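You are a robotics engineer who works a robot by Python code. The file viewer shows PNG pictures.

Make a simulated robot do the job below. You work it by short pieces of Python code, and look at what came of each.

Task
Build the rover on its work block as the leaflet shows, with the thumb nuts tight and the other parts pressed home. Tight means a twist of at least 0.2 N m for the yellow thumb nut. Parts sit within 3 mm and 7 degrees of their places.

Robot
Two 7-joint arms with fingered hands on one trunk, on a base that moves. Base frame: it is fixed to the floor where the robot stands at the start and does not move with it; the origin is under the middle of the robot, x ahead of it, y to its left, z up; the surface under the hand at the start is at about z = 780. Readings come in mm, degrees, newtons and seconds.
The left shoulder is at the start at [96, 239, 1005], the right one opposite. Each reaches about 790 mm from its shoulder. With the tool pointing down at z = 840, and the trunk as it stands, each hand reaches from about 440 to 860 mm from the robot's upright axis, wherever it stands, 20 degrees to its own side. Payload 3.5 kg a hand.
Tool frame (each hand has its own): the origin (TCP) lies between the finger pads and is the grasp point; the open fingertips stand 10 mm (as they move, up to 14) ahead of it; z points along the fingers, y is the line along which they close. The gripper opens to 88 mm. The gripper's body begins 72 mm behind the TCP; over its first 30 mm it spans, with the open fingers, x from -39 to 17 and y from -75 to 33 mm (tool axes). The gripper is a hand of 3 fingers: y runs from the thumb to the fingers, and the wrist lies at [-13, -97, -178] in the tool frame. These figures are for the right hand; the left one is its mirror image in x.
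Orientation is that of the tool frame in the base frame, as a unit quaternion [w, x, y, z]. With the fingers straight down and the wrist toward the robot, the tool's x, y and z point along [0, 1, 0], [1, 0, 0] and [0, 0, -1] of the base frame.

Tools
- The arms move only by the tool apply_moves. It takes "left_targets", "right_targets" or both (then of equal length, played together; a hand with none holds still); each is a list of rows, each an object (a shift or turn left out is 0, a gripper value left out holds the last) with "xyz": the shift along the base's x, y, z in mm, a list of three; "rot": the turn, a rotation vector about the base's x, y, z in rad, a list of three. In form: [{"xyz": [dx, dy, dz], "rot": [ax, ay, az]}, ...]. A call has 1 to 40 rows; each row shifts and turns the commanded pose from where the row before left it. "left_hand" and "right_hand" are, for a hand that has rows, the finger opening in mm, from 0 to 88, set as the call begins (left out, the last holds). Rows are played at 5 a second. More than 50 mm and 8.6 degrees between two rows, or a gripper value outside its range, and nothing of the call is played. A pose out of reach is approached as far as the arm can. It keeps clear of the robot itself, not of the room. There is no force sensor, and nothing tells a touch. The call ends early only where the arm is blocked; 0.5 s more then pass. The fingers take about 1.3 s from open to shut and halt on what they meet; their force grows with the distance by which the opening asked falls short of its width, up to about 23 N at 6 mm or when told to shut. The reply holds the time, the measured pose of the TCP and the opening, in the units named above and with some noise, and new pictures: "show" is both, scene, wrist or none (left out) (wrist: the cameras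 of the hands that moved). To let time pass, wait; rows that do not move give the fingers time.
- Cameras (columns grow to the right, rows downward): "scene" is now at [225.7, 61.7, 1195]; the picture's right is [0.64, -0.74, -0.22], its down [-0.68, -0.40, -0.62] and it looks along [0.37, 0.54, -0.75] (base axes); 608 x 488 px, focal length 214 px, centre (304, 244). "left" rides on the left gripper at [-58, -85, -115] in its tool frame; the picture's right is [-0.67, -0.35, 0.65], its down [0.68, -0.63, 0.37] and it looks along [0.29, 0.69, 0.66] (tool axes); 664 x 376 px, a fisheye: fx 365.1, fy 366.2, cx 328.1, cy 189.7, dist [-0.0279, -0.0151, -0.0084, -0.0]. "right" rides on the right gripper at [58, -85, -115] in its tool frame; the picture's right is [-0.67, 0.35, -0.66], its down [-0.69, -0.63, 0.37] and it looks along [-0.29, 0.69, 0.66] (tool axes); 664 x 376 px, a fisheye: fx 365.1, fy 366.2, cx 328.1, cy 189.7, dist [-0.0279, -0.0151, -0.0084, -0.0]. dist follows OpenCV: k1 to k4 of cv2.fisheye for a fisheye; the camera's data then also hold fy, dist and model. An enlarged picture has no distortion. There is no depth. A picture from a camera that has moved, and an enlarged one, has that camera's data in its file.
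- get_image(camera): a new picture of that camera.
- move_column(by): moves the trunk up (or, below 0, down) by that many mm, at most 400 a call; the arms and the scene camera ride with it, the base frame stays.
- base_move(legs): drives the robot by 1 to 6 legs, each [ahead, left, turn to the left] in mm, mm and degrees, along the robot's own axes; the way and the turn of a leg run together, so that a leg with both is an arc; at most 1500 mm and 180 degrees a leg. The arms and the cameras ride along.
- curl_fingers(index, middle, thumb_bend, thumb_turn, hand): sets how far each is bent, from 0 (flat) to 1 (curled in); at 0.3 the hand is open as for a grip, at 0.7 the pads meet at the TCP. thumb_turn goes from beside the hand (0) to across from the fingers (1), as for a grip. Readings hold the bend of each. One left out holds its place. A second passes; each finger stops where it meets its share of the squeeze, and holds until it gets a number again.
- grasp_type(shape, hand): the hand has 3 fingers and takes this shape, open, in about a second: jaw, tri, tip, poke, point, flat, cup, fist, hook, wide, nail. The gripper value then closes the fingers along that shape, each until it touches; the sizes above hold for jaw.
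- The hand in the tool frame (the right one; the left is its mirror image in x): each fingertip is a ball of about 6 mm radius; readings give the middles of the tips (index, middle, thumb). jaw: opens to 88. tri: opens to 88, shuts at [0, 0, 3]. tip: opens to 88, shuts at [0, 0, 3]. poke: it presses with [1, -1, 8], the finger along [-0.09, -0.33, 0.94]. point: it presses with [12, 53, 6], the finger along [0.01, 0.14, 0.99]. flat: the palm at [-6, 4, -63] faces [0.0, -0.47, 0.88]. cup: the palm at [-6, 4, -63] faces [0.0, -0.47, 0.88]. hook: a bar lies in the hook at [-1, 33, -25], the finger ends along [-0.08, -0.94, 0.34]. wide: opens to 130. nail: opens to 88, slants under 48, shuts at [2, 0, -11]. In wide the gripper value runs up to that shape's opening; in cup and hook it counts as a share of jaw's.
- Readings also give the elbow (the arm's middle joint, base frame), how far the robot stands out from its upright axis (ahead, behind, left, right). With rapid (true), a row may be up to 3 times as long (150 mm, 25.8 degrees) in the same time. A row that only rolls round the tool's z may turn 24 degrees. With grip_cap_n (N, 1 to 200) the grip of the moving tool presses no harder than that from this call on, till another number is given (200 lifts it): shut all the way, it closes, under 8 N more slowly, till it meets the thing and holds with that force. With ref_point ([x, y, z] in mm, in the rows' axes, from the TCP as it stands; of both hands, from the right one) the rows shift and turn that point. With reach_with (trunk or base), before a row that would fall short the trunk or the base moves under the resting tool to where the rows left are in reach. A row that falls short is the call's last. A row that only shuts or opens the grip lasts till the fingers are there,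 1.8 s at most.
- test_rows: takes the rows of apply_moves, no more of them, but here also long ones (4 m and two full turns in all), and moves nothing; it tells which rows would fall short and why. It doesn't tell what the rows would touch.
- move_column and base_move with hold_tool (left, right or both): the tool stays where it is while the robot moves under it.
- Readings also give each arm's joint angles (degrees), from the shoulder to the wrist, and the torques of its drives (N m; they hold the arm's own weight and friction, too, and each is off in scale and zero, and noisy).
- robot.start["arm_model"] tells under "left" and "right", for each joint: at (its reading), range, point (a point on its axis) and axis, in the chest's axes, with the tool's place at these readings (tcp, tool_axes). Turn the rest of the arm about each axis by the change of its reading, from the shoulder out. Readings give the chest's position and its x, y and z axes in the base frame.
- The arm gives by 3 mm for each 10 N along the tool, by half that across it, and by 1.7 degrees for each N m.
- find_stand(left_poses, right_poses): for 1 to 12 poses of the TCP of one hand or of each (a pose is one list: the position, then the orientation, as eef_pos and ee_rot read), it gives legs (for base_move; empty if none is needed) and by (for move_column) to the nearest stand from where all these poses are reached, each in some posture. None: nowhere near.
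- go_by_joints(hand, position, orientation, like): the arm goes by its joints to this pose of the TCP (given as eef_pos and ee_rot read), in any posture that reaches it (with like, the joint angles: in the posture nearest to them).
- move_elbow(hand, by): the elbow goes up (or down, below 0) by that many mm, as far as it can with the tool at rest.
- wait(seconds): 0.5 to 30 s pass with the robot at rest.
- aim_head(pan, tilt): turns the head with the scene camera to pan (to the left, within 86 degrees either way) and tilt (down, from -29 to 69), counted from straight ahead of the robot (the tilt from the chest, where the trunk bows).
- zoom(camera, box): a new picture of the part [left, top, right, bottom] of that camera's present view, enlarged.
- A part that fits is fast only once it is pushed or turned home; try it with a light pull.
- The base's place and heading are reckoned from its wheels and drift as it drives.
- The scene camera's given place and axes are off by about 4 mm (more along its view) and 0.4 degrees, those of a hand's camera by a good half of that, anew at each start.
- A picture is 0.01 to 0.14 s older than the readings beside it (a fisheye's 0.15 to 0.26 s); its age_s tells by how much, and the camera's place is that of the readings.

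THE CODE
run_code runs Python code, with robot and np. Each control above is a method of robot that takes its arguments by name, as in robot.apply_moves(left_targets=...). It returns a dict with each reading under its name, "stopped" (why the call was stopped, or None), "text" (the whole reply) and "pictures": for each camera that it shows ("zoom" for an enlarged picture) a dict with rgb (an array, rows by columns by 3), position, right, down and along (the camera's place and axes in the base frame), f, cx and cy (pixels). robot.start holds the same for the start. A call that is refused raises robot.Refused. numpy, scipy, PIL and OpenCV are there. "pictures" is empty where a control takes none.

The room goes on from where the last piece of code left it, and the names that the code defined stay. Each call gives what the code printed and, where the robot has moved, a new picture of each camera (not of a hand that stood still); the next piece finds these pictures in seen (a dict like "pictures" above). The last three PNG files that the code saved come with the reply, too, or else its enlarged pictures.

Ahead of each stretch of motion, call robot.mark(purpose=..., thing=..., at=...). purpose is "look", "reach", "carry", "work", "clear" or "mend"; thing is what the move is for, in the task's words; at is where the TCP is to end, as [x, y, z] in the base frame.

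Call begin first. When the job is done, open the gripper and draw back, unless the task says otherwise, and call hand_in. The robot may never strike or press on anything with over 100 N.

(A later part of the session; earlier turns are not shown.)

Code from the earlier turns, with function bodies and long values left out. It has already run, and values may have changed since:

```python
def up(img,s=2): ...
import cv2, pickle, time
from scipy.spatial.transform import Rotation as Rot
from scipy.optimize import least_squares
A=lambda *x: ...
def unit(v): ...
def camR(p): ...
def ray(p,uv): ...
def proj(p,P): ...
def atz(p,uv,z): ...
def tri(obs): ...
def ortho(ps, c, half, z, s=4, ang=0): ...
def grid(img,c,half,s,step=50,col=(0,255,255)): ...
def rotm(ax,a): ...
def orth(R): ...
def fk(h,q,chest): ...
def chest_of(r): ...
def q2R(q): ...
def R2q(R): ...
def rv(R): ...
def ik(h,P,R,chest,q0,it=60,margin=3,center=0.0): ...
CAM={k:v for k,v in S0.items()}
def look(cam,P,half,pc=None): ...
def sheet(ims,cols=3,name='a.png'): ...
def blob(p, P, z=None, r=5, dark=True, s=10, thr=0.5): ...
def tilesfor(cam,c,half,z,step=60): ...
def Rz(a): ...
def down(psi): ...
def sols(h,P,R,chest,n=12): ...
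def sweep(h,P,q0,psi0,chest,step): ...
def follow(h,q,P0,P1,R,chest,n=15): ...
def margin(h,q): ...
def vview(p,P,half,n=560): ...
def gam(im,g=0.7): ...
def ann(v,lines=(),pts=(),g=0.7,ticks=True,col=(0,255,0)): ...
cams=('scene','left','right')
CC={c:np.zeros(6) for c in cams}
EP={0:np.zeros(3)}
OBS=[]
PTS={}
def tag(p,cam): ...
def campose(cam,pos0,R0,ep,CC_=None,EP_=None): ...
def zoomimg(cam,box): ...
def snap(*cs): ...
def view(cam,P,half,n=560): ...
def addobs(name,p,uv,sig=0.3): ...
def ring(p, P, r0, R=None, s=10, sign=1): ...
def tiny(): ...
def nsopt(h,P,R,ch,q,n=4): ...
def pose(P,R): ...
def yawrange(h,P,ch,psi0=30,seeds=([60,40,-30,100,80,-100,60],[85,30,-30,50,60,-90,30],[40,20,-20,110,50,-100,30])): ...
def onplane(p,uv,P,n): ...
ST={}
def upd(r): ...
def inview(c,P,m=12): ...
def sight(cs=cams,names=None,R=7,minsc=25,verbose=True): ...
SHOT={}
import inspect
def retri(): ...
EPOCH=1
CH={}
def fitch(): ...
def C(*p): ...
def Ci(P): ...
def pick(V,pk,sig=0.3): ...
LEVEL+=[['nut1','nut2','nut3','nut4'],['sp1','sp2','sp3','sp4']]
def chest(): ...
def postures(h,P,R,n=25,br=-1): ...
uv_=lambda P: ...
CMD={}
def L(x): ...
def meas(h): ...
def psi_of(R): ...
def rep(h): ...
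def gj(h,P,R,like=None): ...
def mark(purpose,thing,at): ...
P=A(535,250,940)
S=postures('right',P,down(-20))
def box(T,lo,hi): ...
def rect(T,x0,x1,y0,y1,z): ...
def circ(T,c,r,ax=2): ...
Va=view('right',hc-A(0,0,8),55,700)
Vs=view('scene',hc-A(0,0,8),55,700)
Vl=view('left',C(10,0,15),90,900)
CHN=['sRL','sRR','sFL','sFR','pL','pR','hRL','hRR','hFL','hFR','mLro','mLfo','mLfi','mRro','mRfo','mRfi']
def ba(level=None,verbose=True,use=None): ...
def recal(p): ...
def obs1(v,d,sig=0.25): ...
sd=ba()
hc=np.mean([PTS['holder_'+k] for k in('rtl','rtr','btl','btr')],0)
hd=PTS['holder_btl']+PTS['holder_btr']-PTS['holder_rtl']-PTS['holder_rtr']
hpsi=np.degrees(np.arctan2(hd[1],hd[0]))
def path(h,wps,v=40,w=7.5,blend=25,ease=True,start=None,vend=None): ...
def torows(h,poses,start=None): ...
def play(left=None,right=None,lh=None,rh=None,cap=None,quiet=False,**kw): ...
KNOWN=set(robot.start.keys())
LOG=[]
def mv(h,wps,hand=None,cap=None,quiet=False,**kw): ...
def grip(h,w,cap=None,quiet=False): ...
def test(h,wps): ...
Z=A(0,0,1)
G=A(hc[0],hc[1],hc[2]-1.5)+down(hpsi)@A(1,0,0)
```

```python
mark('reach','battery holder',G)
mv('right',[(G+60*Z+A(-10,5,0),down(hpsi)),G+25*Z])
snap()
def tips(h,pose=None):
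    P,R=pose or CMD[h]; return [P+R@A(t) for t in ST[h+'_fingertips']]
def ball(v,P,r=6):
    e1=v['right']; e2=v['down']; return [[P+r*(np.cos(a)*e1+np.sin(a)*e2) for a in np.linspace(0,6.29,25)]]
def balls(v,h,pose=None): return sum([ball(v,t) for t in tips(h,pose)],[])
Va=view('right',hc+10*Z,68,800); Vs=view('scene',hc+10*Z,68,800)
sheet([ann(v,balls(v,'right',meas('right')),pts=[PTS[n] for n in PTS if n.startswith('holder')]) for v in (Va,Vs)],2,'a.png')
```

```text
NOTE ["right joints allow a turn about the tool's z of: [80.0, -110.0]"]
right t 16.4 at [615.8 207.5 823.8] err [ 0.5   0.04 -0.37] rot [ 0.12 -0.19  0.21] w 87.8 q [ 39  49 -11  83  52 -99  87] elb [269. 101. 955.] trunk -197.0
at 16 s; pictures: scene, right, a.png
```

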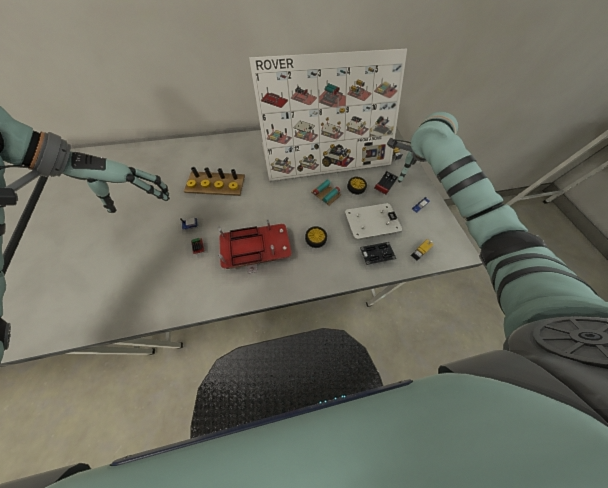

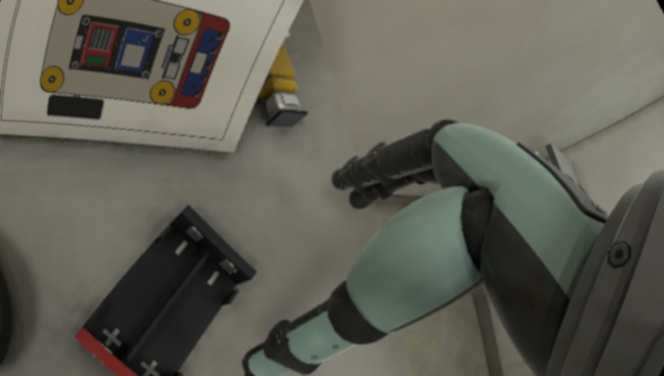

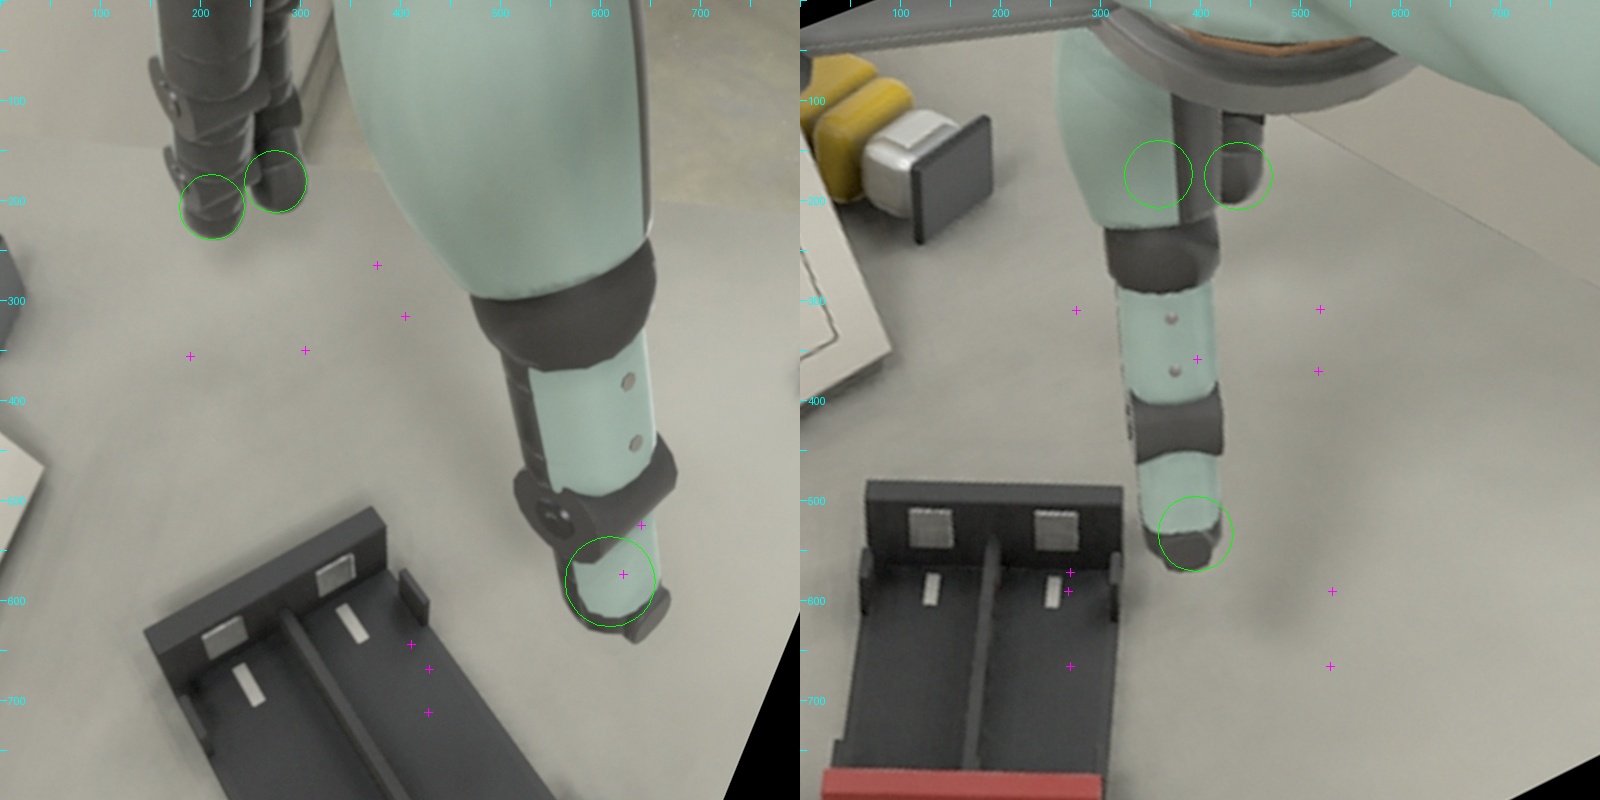

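```python
KNOWN|={"right joints allow a turn about the tool's z of","left joints allow a turn about the tool's z of"}
P=atz(CAM['scene'],(385,181),792); print(P)
Va=view('right',P,55,700); Vs=view('scene',P,55,700)
sheet([ann(v) for v in (Va,Vs)],2,'a.png')
```

```text
[593.66 263.72 792.  ]
at 16 s; pictures: a.png
```

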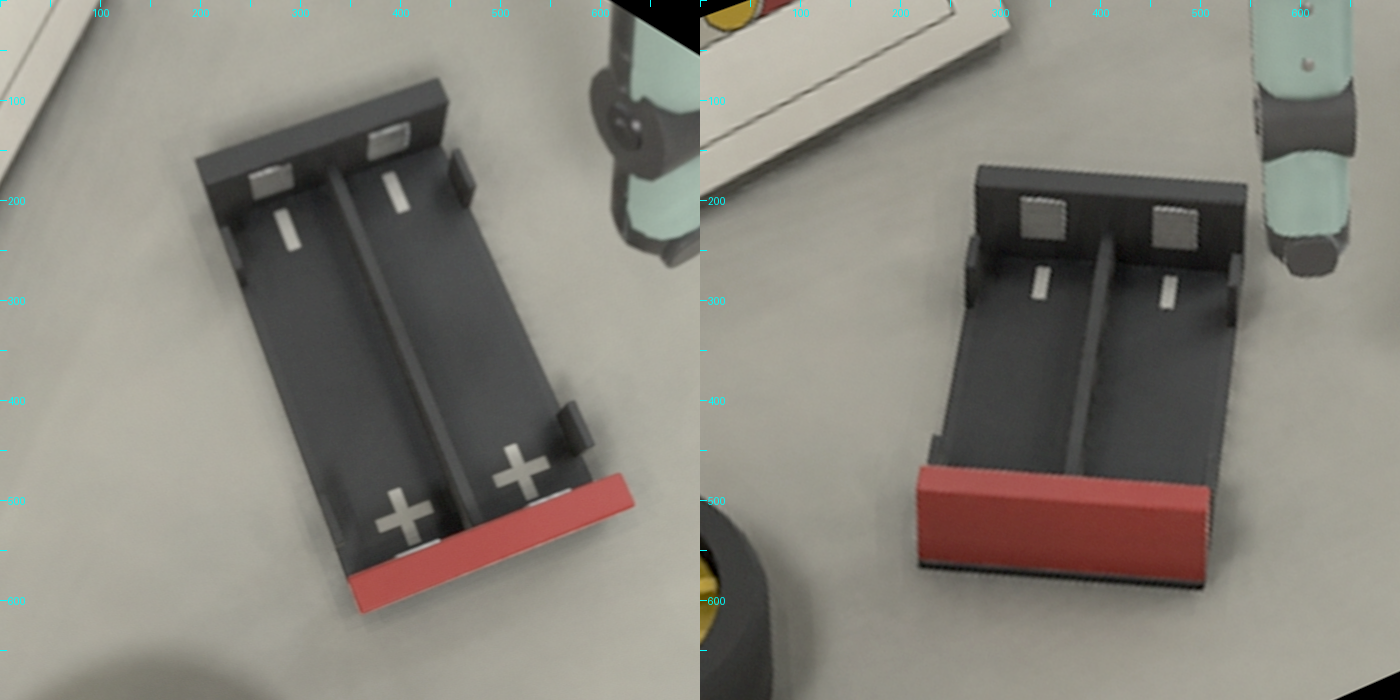

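```python
pick([Va,Vs],{'h2_btl':[(195,159),(279,165)],'h2_btr':[(438,78),(547,184)],'h2_rtl':[(361,613),(217,490)],'h2_rtr':[(635,504),(507,511)],'h2_in':[(347,577),(220,465)]},0.2)
LEVEL+=[['h2_btl','h2_btr','h2_rtl','h2_rtr','holder_rtl','holder_rtr','holder_btl','holder_btr']]
sight(['scene'],verbose=False); sd=ba(); fitch()
hc=np.mean([PTS['h2_'+k] for k in('rtl','rtr','btl','btr')],0); hd=PTS['h2_btl']+PTS['h2_btr']-PTS['h2_rtl']-PTS['h2_rtr']; hpsi=np.degrees(np.arctan2(hd[1],hd[0])); print(hc,hpsi,np.linalg.norm(hd)/2,CH)
G=A(hc[0],hc[1],hc[2]-1.5)+down(hpsi)@A(1,0,0)
mark('reach','battery holder',G)
mv('right',[(G+22*Z,down(hpsi))])
snap()
Va=view('right',hc+5*Z,62,700); Vs=view('scene',hc+5*Z,62,700)
sheet([ann(v,balls(v,'right',meas('right')),pts=[PTS[n] for n in PTS if n.startswith('h2')]) for v in (Va,Vs)],2,'a.png')
```

```text
h2_btl [631.44 259.71 800.06] [1.44 1.44]
h2_btr [612.04 221.96 799.58] [0.52 0.52]
h2_rtl [566.48 294.16 795.98] [1.69 1.69]
h2_rtr [546.48 255.8  796.4 ] [1.11 1.11]
h2_in [571.25 291.85 796.27] [1.75 1.75]
scene [ 3.09 -0.1   4.71 -0.15  0.1   0.15] +- [0.96 1.09 1.28 0.08 0.07 0.08]
left [ 0.78 -3.51  0.17 -0.01  0.12 -0.1 ] +- [1.06 1.02 1.27 0.1  0.1  0.1 ]
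right [-0.76  0.03  1.8  -0.03 -0.08 -0.01] +- [1.17 1.13 1.31 0.11 0.11 0.11]
EP {0: array([-2.12,  3.79, -0.32]), 1: array([0., 0., 0.])} rms 0.32 shot chi [0.36 0.46 1.2  0.48 0.64 0.33] bad [('mLro', 'left', 2.3), ('mRfi', 'left', 1.4), ('mRro', 'left', 1.1), ('sFR', 'left', 1.0), ('mLfi', 'right', 0.9)]
[589.57 255.51 795.28] -27.833621061423607 77.29995741512671 {'th': np.float64(-70.13028321861209), 'o': array([288.32, 628.46, 808.67])}
right t 17.9 at [590.8 255.9 814.2] err [ 0.76 -0.49 -1.58] rot [ 0.06 -0.1   0.1 ] w 87.8 q [  39   43  -13   88   50 -110   98] elb [267. 125. 935.] trunk -197.0
at 18 s; pictures: scene, right, a.png
```

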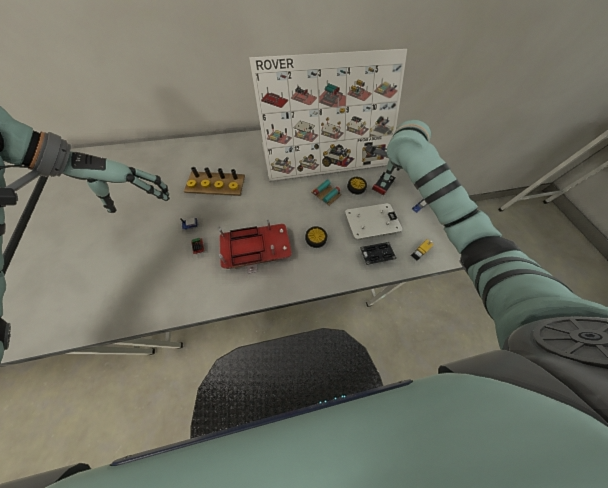

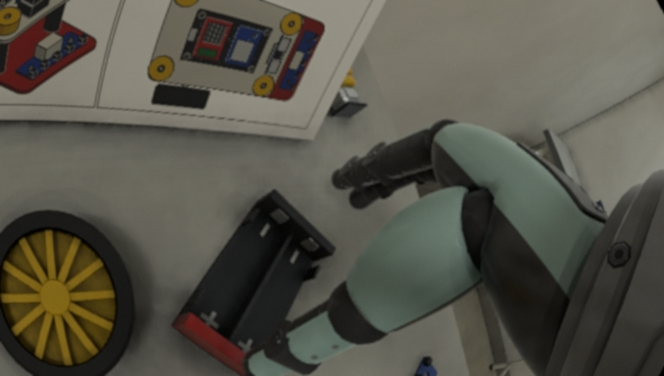

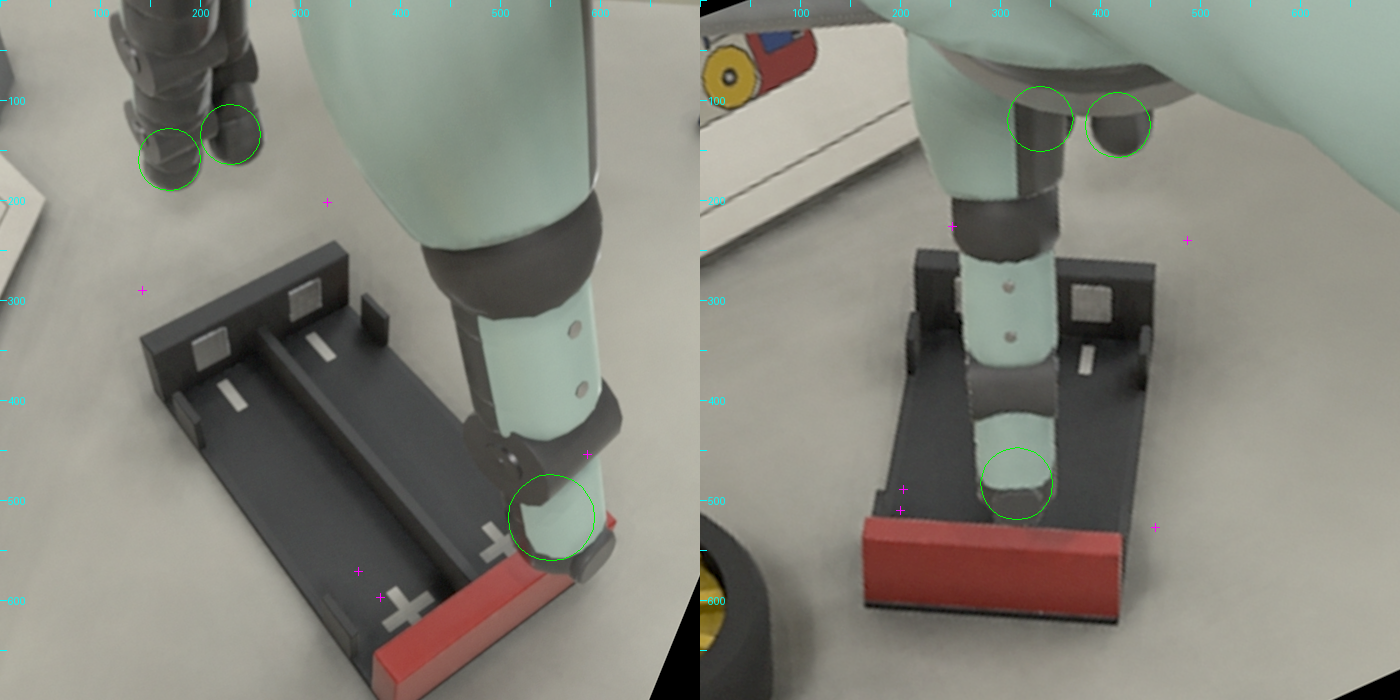

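```python
OBS[:]=[o for o in OBS if not o['n'].startswith('h2')]
sd=ba(verbose=False); recal(Va); recal(Vs)
pick([Va,Vs],{'h2_btl':[(140,338),(217,249)],'h2_btr':[(335,239),(456,265)],'h2_rtl':[(392,684),(163,539)],'h2_rtr':[(617,523),(420,554)],'h2_in':[(372,654),(165,518)]},0.2)
sight(['scene'],verbose=False); sd=ba(); fitch()
hc=np.mean([PTS['h2_'+k] for k in('rtl','rtr','btl','btr')],0); hd=PTS['h2_btl']+PTS['h2_btr']-PTS['h2_rtl']-PTS['h2_rtr']; hpsi=np.degrees(np.arctan2(hd[1],hd[0])); print(hc,hpsi,np.linalg.norm(hd)/2,CH)
k=('right',1)+tuple(Va['pos0']); print(SHOT[k])
tiny()
```

```text
h2_btl [622.92 271.73 803.04] [1.03 1.03]
h2_btr [605.03 232.06 800.54] [0.98 0.98]
h2_rtl [557.42 306.35 801.16] [0.67 0.67]
h2_rtr [537.31 268.08 801.01] [1.12 1.12]
h2_in [561.57 304.26 801.77] [0.48 0.48]
scene [ 2.17 -0.67  5.23 -0.11  0.02  0.04] +- [0.95 1.09 1.28 0.08 0.07 0.08]
left [ 0.94 -3.94 -0.47 -0.02  0.09 -0.17] +- [1.05 1.01 1.28 0.1  0.1  0.1 ]
right [-1.08 -0.16  1.4   0.08 -0.18 -0.07] +- [1.15 1.11 1.3  0.12 0.11 0.11]
EP {0: array([-1.95,  6.77, -0.26]), 1: array([0., 0., 0.])} rms 0.31 shot chi [0.41 0.45 0.48 0.41 0.59 0.36] bad [('mLro', 'left', 2.3), ('mRfi', 'left', 1.4), ('mRro', 'left', 1.1), ('sFR', 'left', 1.0), ('mLfi', 'right', 0.9)]
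[582.39 268.09 799.56] -27.79438068273785 76.78306065455362 {'th': np.float64(-70.02548336714123), 'o': array([287.55, 629.38, 811.43])}
[ 0.68 -0.4  -0.16  0.09  0.03 -0.08]
at 18 s; pictures: a.png
```

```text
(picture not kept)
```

```python
snap('scene'); V2=view('scene',Vs['position']+Vs['along']*np.linalg.norm(hc-Vs['position']),62,700)
a=cv2.cvtColor(Vs['rgb'],cv2.COLOR_RGB2GRAY).astype(np.float32)[500:640,140:440]; b=cv2.cvtColor(V2['rgb'],cv2.COLOR_RGB2GRAY).astype(np.float32)[500:640,140:440]
sh=cv2.phaseCorrelate(a,b)[0]; print(sh)
if np.hypot(*sh)<10:
    G=A(hc[0],hc[1],hc[2]-1.5)+down(hpsi)@A(1,0,0)
    mark('reach','battery holder',G)
    mv('right',[(G+14*Z,down(hpsi)),G],v=12,blend=6)
    grip('right',60,cap=20)
    print(ST['right_fingertips'])
    snap()
    Va=view('right',hc,62,700); Vs=view('scene',hc,62,700)
    sheet([ann(v,balls(v,'right',meas('right')),pts=[PTS[n] for n in PTS if n.startswith('h2')]) for v in (Va,Vs)],2,'a.png')
```

```text
(0.4091869222514788, 0.5095242181768072)
right t 18.9 at [582.  269.6 797.6] err [-0.85  0.63 -0.46] rot [ 0.06 -0.1   0.06] w 87.8 q [  38   42  -16   89   48 -109  100] elb [265. 132. 928.] trunk -197.0
right t 20.1 at [582.1 269.6 797.9] err [-0.75  0.63 -0.16] rot [ 0.06 -0.1   0.06] w 73.8 q [  38   42  -16   89   48 -109  100] elb [265. 132. 928.] trunk -197.0
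[[5.5, 41.8, 4.0], [-9.3, 41.5, 2.7], [0.2, -43.4, 2.8]]
at 20 s; pictures: scene, right, a.png
```

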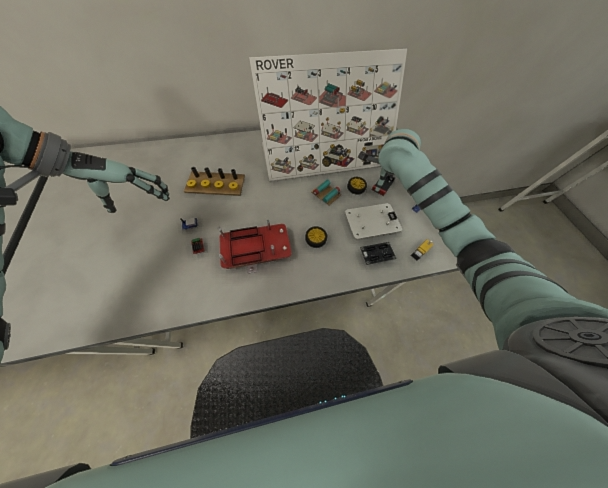

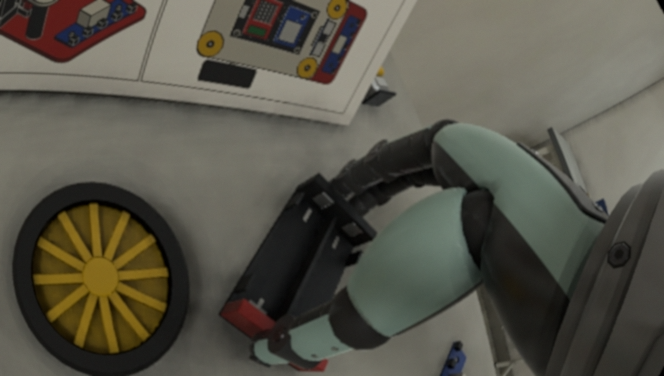

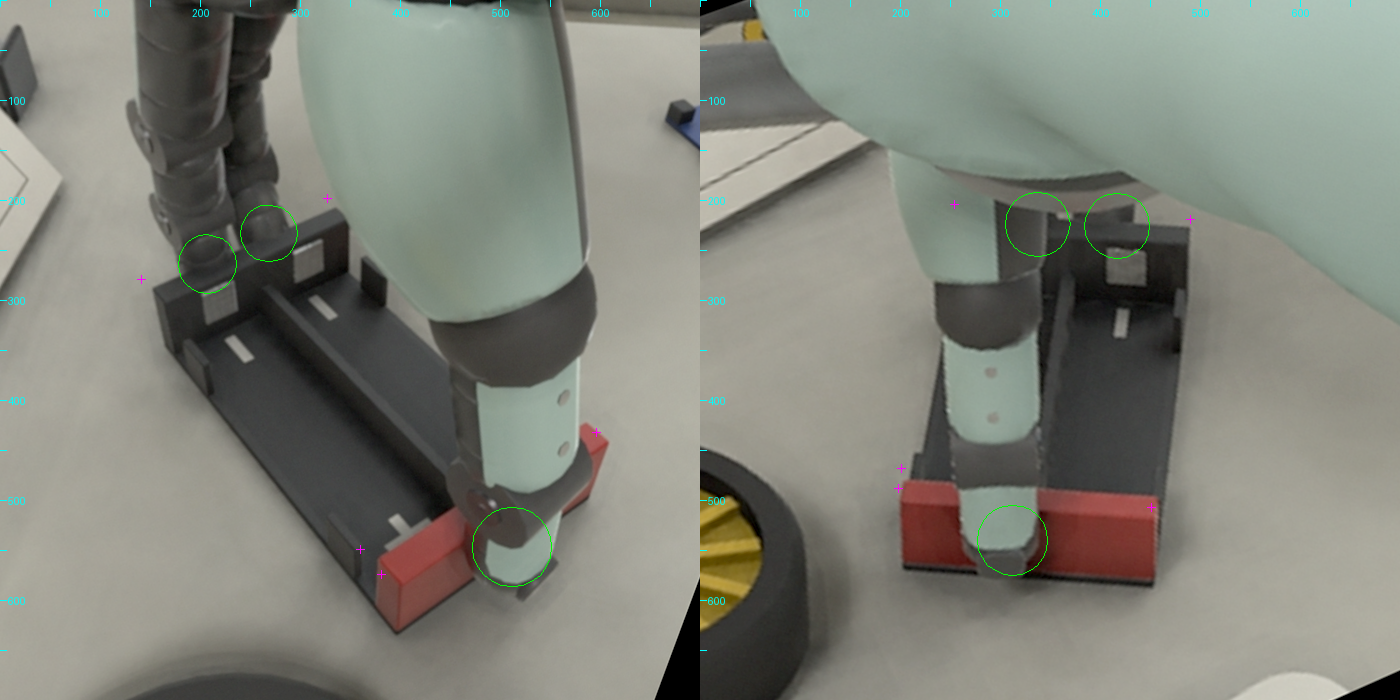

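```python
th=CH['th']; Rp=down(th+180); Pp=C(-3,0,14.5)-Rp@A(-1,-1,0)
mark('carry','battery holder',Pp)
mv('right',[G+70*Z,(A(450,430,915),down(40)),(Pp+75*Z,Rp),Pp+11*Z],blend=35)
snap()
def chs(): return (Rz(CH['th']),CH['o'])
V=[view(c,C(-3,0,14),hf,640) for c,hf in (('scene',62),('left',55),('right',65))]
sheet([ann(v,pts=[PTS[n] for n in CHN]) for v in V],3,'a.png')
```

```text
right t 26.0 at [284.8 634.  837.7] err [-0.44  1.21  0.77] rot [-0.34 -0.06 -0.28] w 74.0 q [  50   14  -35  101   90 -104    6] elb [258. 291. 899.] trunk -197.0
at 26 s; pictures: scene, right, a.png
```

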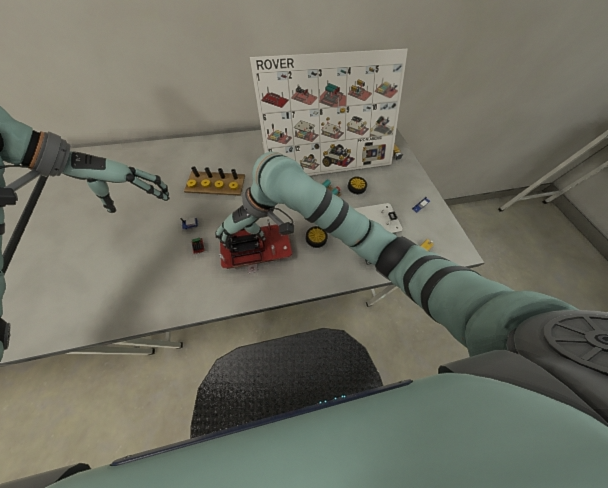

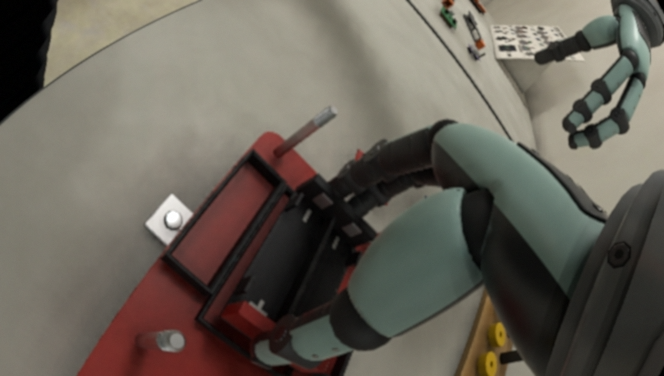

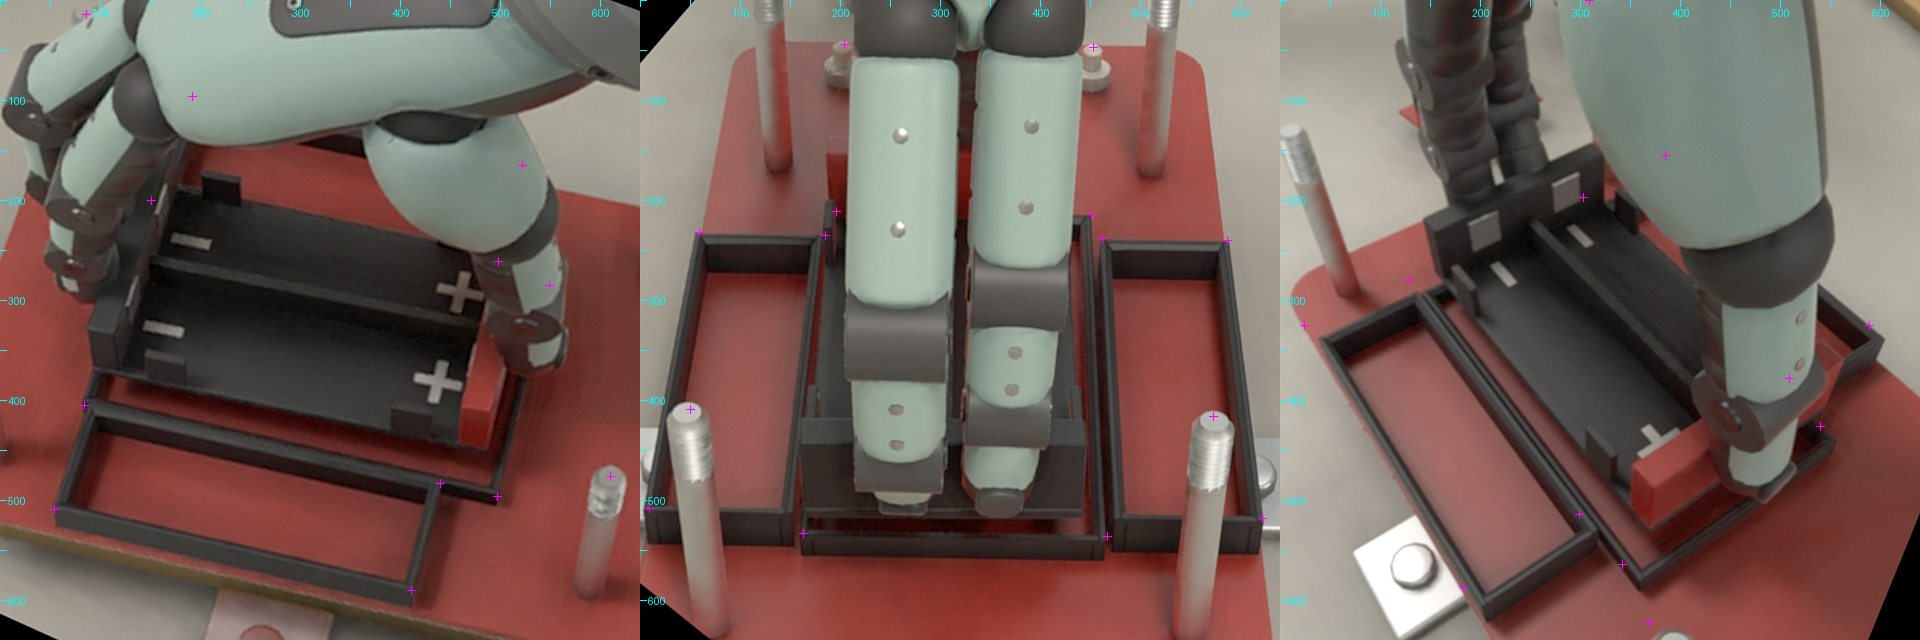

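```python
CM={}
for a,sx in (('R',-1),('F',1)):
    for b,sy in (('L',1),('R',-1)):
        CM['s'+a+b]=A(58.7*sx,36.7*sy,46.2); CM['h'+a+b]=A(-44.0 if sx<0 else 38.05,24.25*sy,4.55)
for b,sy in (('L',1),('R',-1)):
    CM['p'+b]=A(88.3,25.9*sy,8.5)
    for k,x,y in (('ro',-42.2,48.9),('fo',27.2,48.9),('fi',27.2,25.6),('ri',-42.2,25.6)): CM['m'+b+k]=A(x,y*sy,7.6)
def moved(v,x):
    w=dict(v); R=camR(v); w['position']=v['position']+x[:3]; R=Rot.from_rotvec(np.radians(x[3:])).as_matrix()@R; w['right'],w['down'],w['along']=R.T; return w
def pnp(v,d,sp=None,sr=None,world=False):
    sp=sp or (0.7 if v['cam']=='scene' else 2.5); sr=sr or (0.1 if v['cam']=='scene' else 0.35)
    X=np.array([(PTS[n] if world else C(CM[n])) if isinstance(n,str) else C(n) for n in d]); U=A(list(d.values()))
    f=lambda x:np.r_[((proj(moved(v,x),X)-U)/1.2).ravel(),x[:3]/sp,x[3:]/sr]
    s=least_squares(f,np.zeros(6)); w=moved(v,s.x); w['fix']=s.x
    print('pnp',v['cam'],s.x,'px',np.linalg.norm(proj(w,X)-U,axis=1).round(1)); return w
def fitobj(obs,T0,st=3.,sa=5.,sp=20.,frame=None):
    # obs: list of (view,{model point: pixel}); T0=(R,t) first guess
    def T(x): return Rot.from_rotvec(np.radians(x[3:])).as_matrix()@T0[0],T0[1]+x[:3]
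    def res(x):
        R,t=T(x); return [proj(v,A(list(d.keys()))@R.T+t)-A(list(d.values())) for v,d in obs]
    f=lambda x:np.r_[np.concatenate([r.ravel() for r in res(x)])/1.5,x[:3]/sp,x[3:5]/st,x[5]/sa]
    s=least_squares(f,np.zeros(6)); sd=np.sqrt(np.diag(np.linalg.inv(s.jac.T@s.jac)))
    print('fit px',[np.linalg.norm(r,axis=1).round(1) for r in res(s.x)],'sd',sd); return T(s.x)
def inC(T): return Ci(T[1]),np.degrees(rv(Rz(CH['th']).T@T[0]))
def onto(h,T,Tg):
    # the tool pose that takes the held part from T to Tg
    P,R=CMD[h]; Q=Tg[0]@T[0].T; return Tg[1]+Q@(P-T[1]),Q@R
W=[pnp(V[0],dict(mRro=(54,510),mRfo=(412,590),mRfi=(440,484),hFR=(498,497),sFR=(611,475))),
pnp(V[1],dict(sRL=(46,412),sRR=(573,420),hRL=(160,537),hRR=(465,541),mLfo=(58,234),mRfo=(587,241),hFR=(451,215))),
pnp(V[2],dict(mRro=(40,342),mRfo=(207,606),mRfi=(318,530),hFR=(360,578),hFL=(555,441),mLfo=(605,340),sRR=(12,130)))]
a,b,c=38.4,21.75,16.3
T=fitobj([(W[0],{(-a,-b,0):(92,368),(a,-b,0):(487,450),(a,-b,c):(490,411),(-a,-b,c):(88,314)}),
(W[1],{(-a,b,c):(160,441),(-a,-b,c):(447,446),(-a,b,0):(163,512),(-a,-b,0):(443,517),(a,b,c):(187,136)}),
(W[2],{(-a,-b,c):(143,219),(-a,b,c):(315,143),(a,-b,c):(367,490),(a,-b,0):(372,529),(a,b,c):(564,352)})],(Rz(th),C(-3,0,11)))
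print(inC(T))
sheet([ann(v,box(T,(-a,-b,0),(a,b,c))+[(l,(255,255,0)) for l in rect(chs(),-44,38.05,-24.25,24.25,4.55)]) for v in W],3,'a.png')
```

```text
pnp scene [-0.03  0.01 -0.28  0.01 -0.01 -0.03] px [0.9 1.3 1.2 1.  1.3]
pnp left [ 0.05 -2.16 -0.98  0.07 -0.01  0.06] px [0.8 0.6 1.2 0.5 1.4 0.9 0.4]
pnp right [-2.93  2.43  2.07  0.12 -0.05 -0.2 ] px [2.1 2.2 0.8 2.6 1.4 1.8 1.4]
fit px [array([ 4.3,  7.1,  5.5, 15.8]), array([3.7, 6. , 0.6, 4.9, 1.9]), array([2.5, 1.8, 9.8, 2.2, 3.2])] sd [0.1  0.13 0.13 0.25 0.26 0.12]
(array([-5.19,  2.25, 10.18]), array([-0.09, -0.37,  0.63]))
at 26 s; pictures: a.png
```

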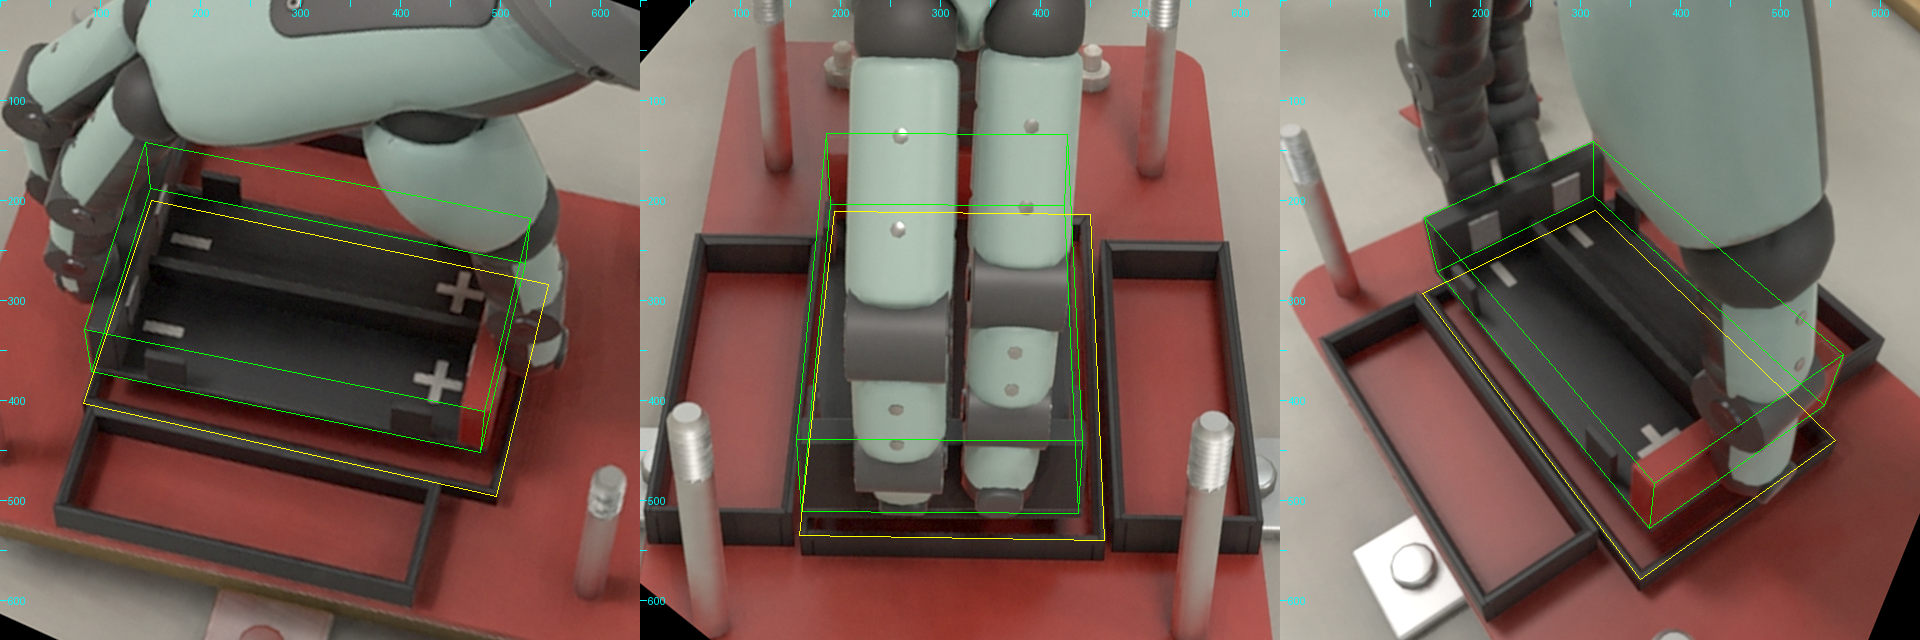

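```python
T=(Rz(th+0.55),C(-4.9,1.95,10.2))
P,R=onto('right',T,(Rz(th),C(-3,0,5.3))); PH=P-5.3*Z
mv('right',[(P,R)],v=6)
snap()
V=[view('scene',C(-3,-15,8),52,800),view('left',C(-40,0,8),34,800)]
sheet([ann(v,pts=[C(CM[n]) for n in CM]) for v in V],3,'a.png')
```

```text
right t 26.5 at [284.5 631.1 832. ] err [ 0.46  0.73 -0.03] rot [-0.34 -0.06  0.27] w 74.0 q [  49   14  -36  101   89 -104    5] elb [257. 290. 895.] trunk -197.0
at 27 s; pictures: scene, right, a.png
```

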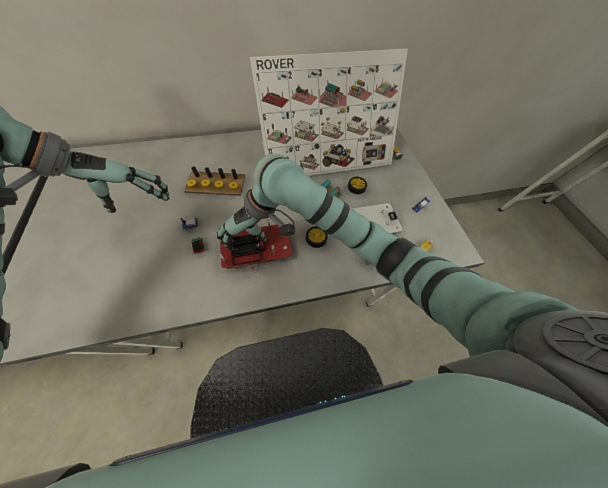

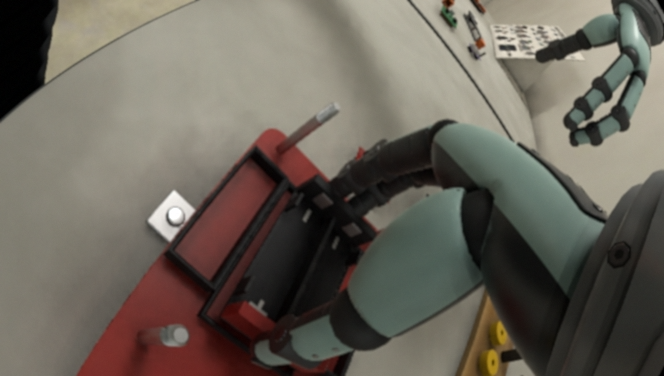

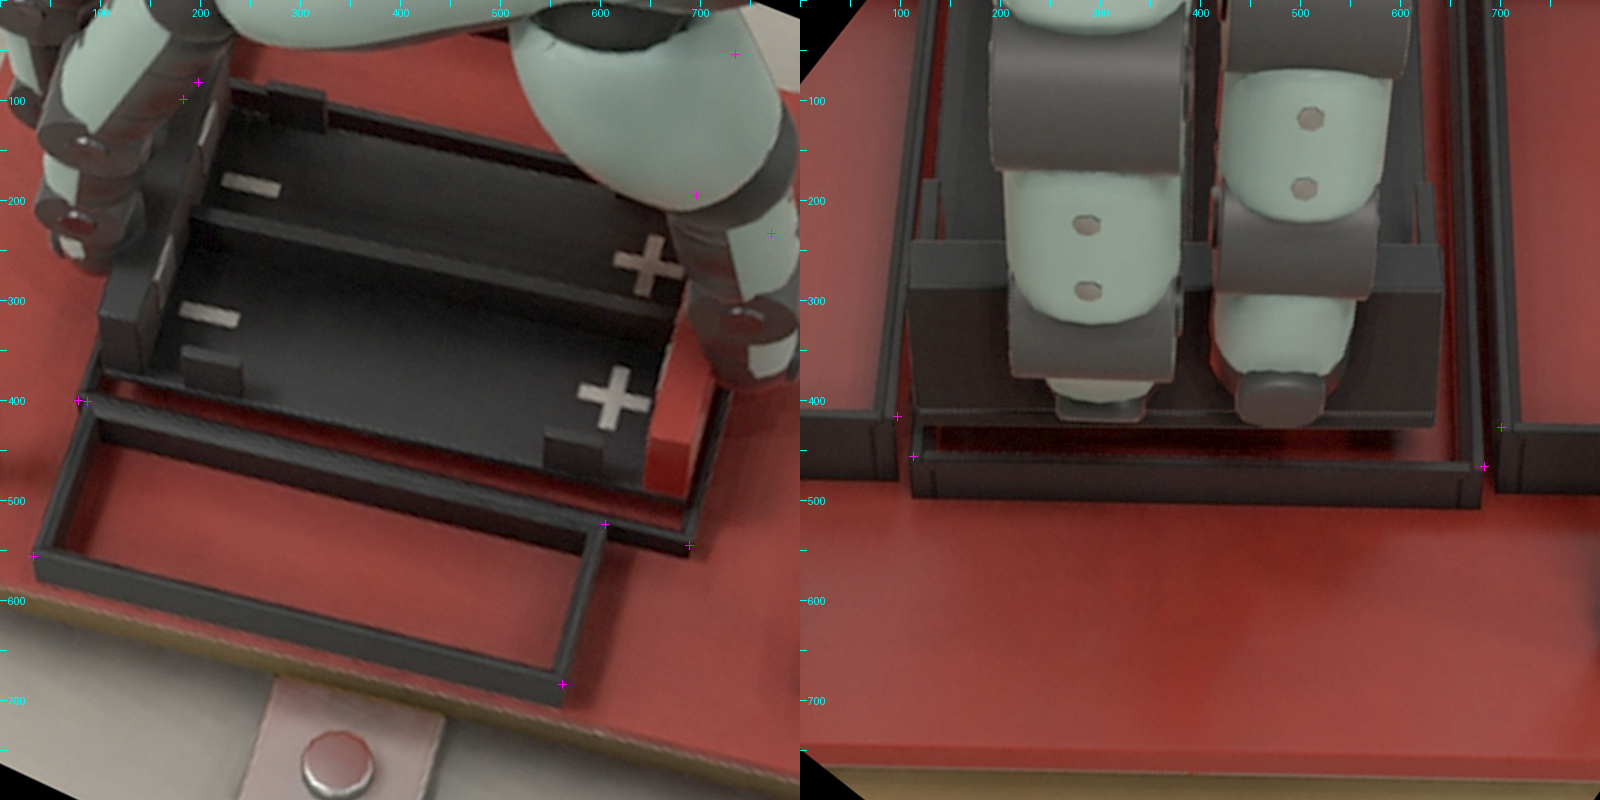

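```python
for r in LOG[-5:]:
    p,R,J,_=fk('right',r['right_joint angles'],chest_of(r))
    print(r['t'],r['right_joint angles'],'fk',Ci(p),round(psi_of(R),2),'read',Ci(r['right_eef_pos']),round(psi_of(q2R(r['right_ee_rot'])),2),r['right_joint torques'],'L',r['left_eef_pos'],r['chest position'])
print(Ci(CMD['right'][0]),psi_of(CMD['right'][1]),Ci(Pp+11*Z))
print(Ci(CAM['left']['position']),Ci(CAM['scene']['position']))
Vr=view('right',C(-3,0,14),65,640)
sheet([ann(Vr,pts=[C(CM[n]) for n in CM])],3,'a.png')
```

```text
17.9 [38.7, 43.3, -13.1, 88.4, 49.7, -109.5, 98.1] fk [455.57 155.9    5.37] -27.76 read [454.6  157.43   2.77] -27.74 [11.17, 8.15, 5.03, 4.31, -0.25, -0.11, -0.09] L [288.6, 830.6, 940.8] [-72.4, 448.2, 1118.6]
18.9 [38.0, 42.1, -15.6, 88.7, 48.1, -108.6, 100.4] fk [440.18 152.72 -12.21] -27.76 read [438.72 153.84 -13.83] -27.74 [10.2, 8.2, 5.35, 4.81, -0.2, 0.06, -0.02] L [288.7, 830.5, 940.8] [-72.3, 448.0, 1118.6]
20.1 [38.0, 42.1, -15.6, 88.7, 48.1, -108.6, 100.3] fk [440.1  152.61 -12.19] -27.68 read [438.75 153.93 -13.53] -27.74 [10.51, 7.71, 5.02, 4.39, -0.36, -0.01, 0.0] L [288.7, 830.6, 940.7] [-72.4, 448.1, 1118.6]
26.0 [49.7, 14.1, -35.3, 100.7, 89.7, -104.2, 6.0] fk [-2.49 -3.   27.42] 109.81 read [-5.28 -1.   26.27] 109.7 [11.02, 0.83, 4.04, 4.78, 0.24, 0.38, -0.01] L [287.4, 830.8, 940.2] [-72.7, 448.6, 1118.4]
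26.5 [48.9, 14.3, -35.5, 100.9, 89.3, -103.7, 5.4] fk [-0.74 -5.08 22.33] 109.84 read [-2.66 -2.28 20.57] 109.7 [10.7, 0.96, 4.16, 5.22, 0.22, 0.37, -0.01] L [287.4, 830.7, 940.2] [-72.7, 448.5, 1118.4]
[-2.13 -2.96 20.6 ] 109.42451663285877 [-4.  -1.  25.5]
[-261.15   -5.35  244.92] [  65.29 -269.64  486.55]
at 27 s; pictures: a.png
```

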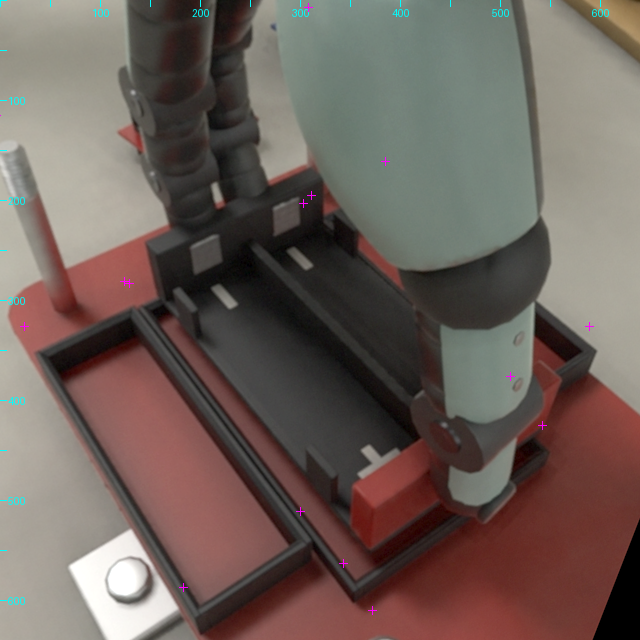

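```python
upd(robot.wait(seconds=0.5)); rep('right')
snap(); print({c:CAM[c].get('age_s') for c in cams})
V=[view('scene',C(-3,-15,8),52,640),view('left',C(-40,0,8),34,640),view('right',C(-3,0,14),65,640)]
sheet([ann(v,pts=[C(CM[n]) for n in CM]) for v in V],3,'a.png')
```

```text
right t 27.0 at [284.2 630.9 831.6] err [ 0.16  0.53 -0.43] rot [-0.34 -0.06  0.27] w 74.0 q [  49   14  -36  101   89 -104    5] elb [257. 290. 895.] trunk -197.0
{'scene': 0.123, 'left': 0.184, 'right': 0.222}
at 27 s; pictures: scene, a.png
```

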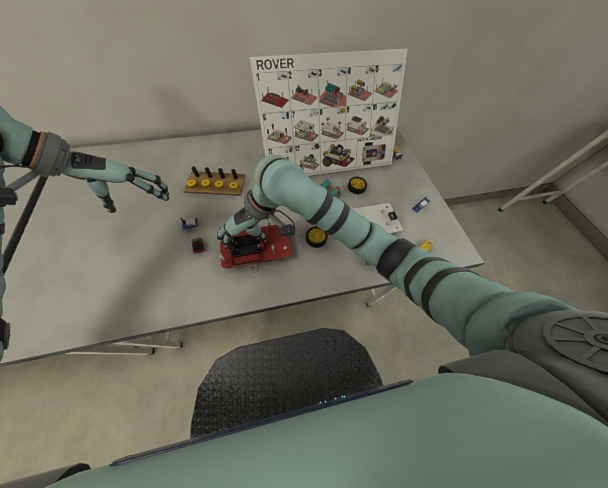

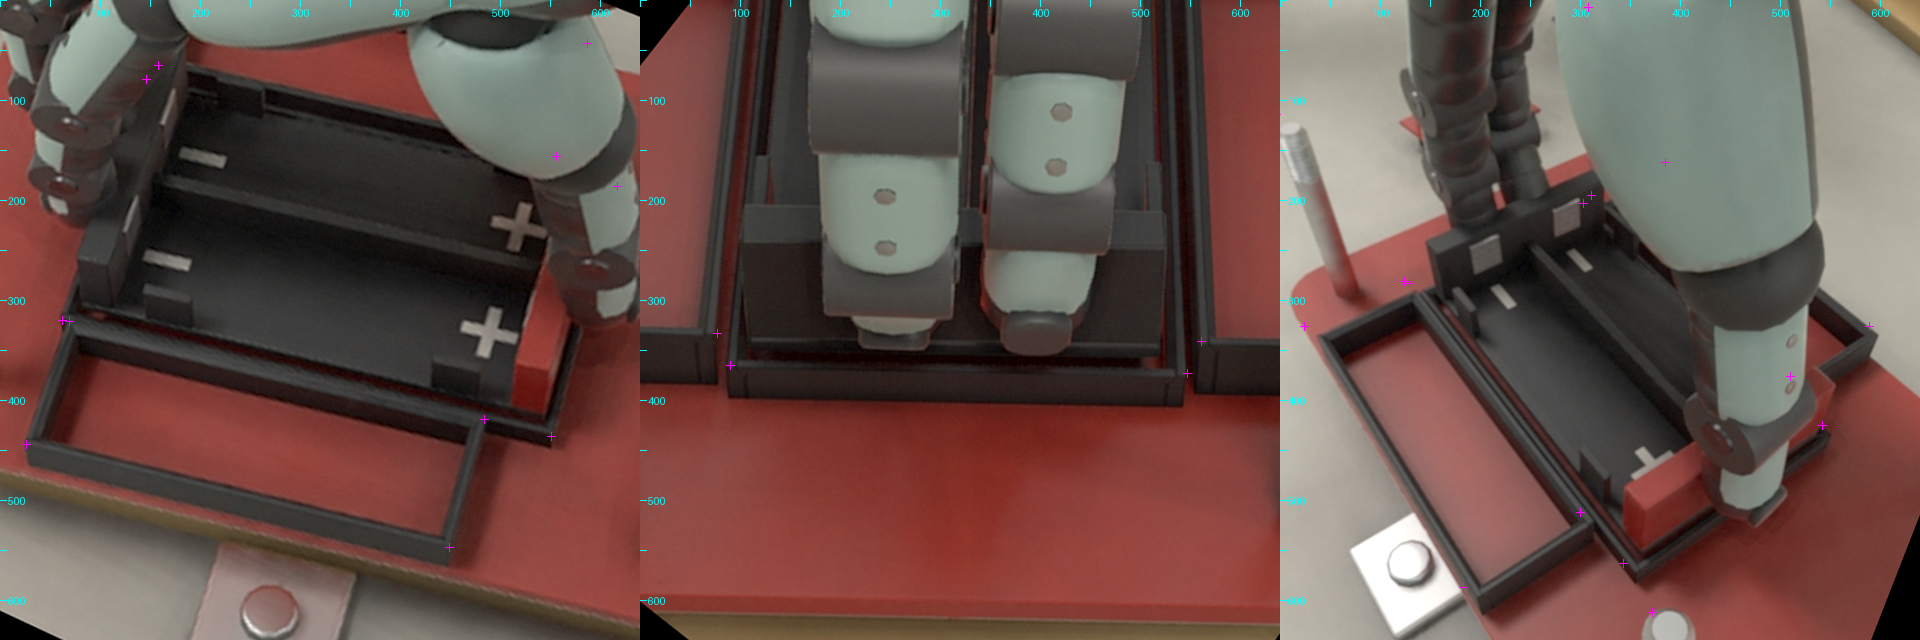

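```python
def mv(h,wps,hand=None,cap=None,quiet=False,settle=1,**kw):
    p=path(h,wps,**kw); return play(**{h:p+[p[-1]]*settle,h[0]+'h':hand},cap=cap,quiet=quiet)
TB={}
def tare(h): TB[h]=(A(ST[h+'_joint torques']),fk(h,ST[h+'_joint angles'],chest())[0],CMD[h][0].copy())
def force(h):
    p,R,J,_=fk(h,ST[h+'_joint angles'],chest()); dt=A(ST[h+'_joint torques'])-TB[h][0]; w=1/A(.4,.3,.3,.3,.1,.1,.05)
    F=np.linalg.lstsq(J[:3].T/1000*w[:,None],dt*w,rcond=None)[0]; Q=Rz(CH['th']).T
    print('  push(chassis axes)',(Q@F).round(1),'moved',Q@(p-TB[h][1]),'asked',Q@(CMD[h][0]-TB[h][2]),'tips',ST[h+'_fingertips'])
    return Q@F
tare('right'); mark('work','battery holder',PH)
mv('right',[PH-1*Z],v=2.5,quiet=True); force('right')
mv('right',[PH-5*Z],v=2.5,quiet=True); force('right')
snap()
Th=(Rz(th),C(-3,0,0)); HB=box(Th,(-a,-b,0),(a,b,c))
V=[view('scene',C(-3,-15,8),52,640),view('left',C(-40,0,8),34,640)]
sheet([ann(v,rect(Th,-a,a,-b,b,c),pts=[C(CM[n]) for n in CM]) for v in V],3,'a.png')
```

```text
push(chassis axes) [ 0.1  0.5 -1.6] moved [ 0.22  0.35 -3.83] asked [ 0.   0.  -6.3] tips [[5.5, 41.8, 4.0], [-9.3, 41.5, 2.7], [0.1, -42.9, 2.8]]
  push(chassis axes) [ -2.3   1.8 -10.5] moved [-0.89 -0.11 -5.08] asked [  0.    0.  -10.3] tips [[5.5, 41.8, 4.0], [-9.3, 41.5, 2.7], [0.1, -42.9, 2.8]]
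at 29 s; pictures: scene, right, a.png
```

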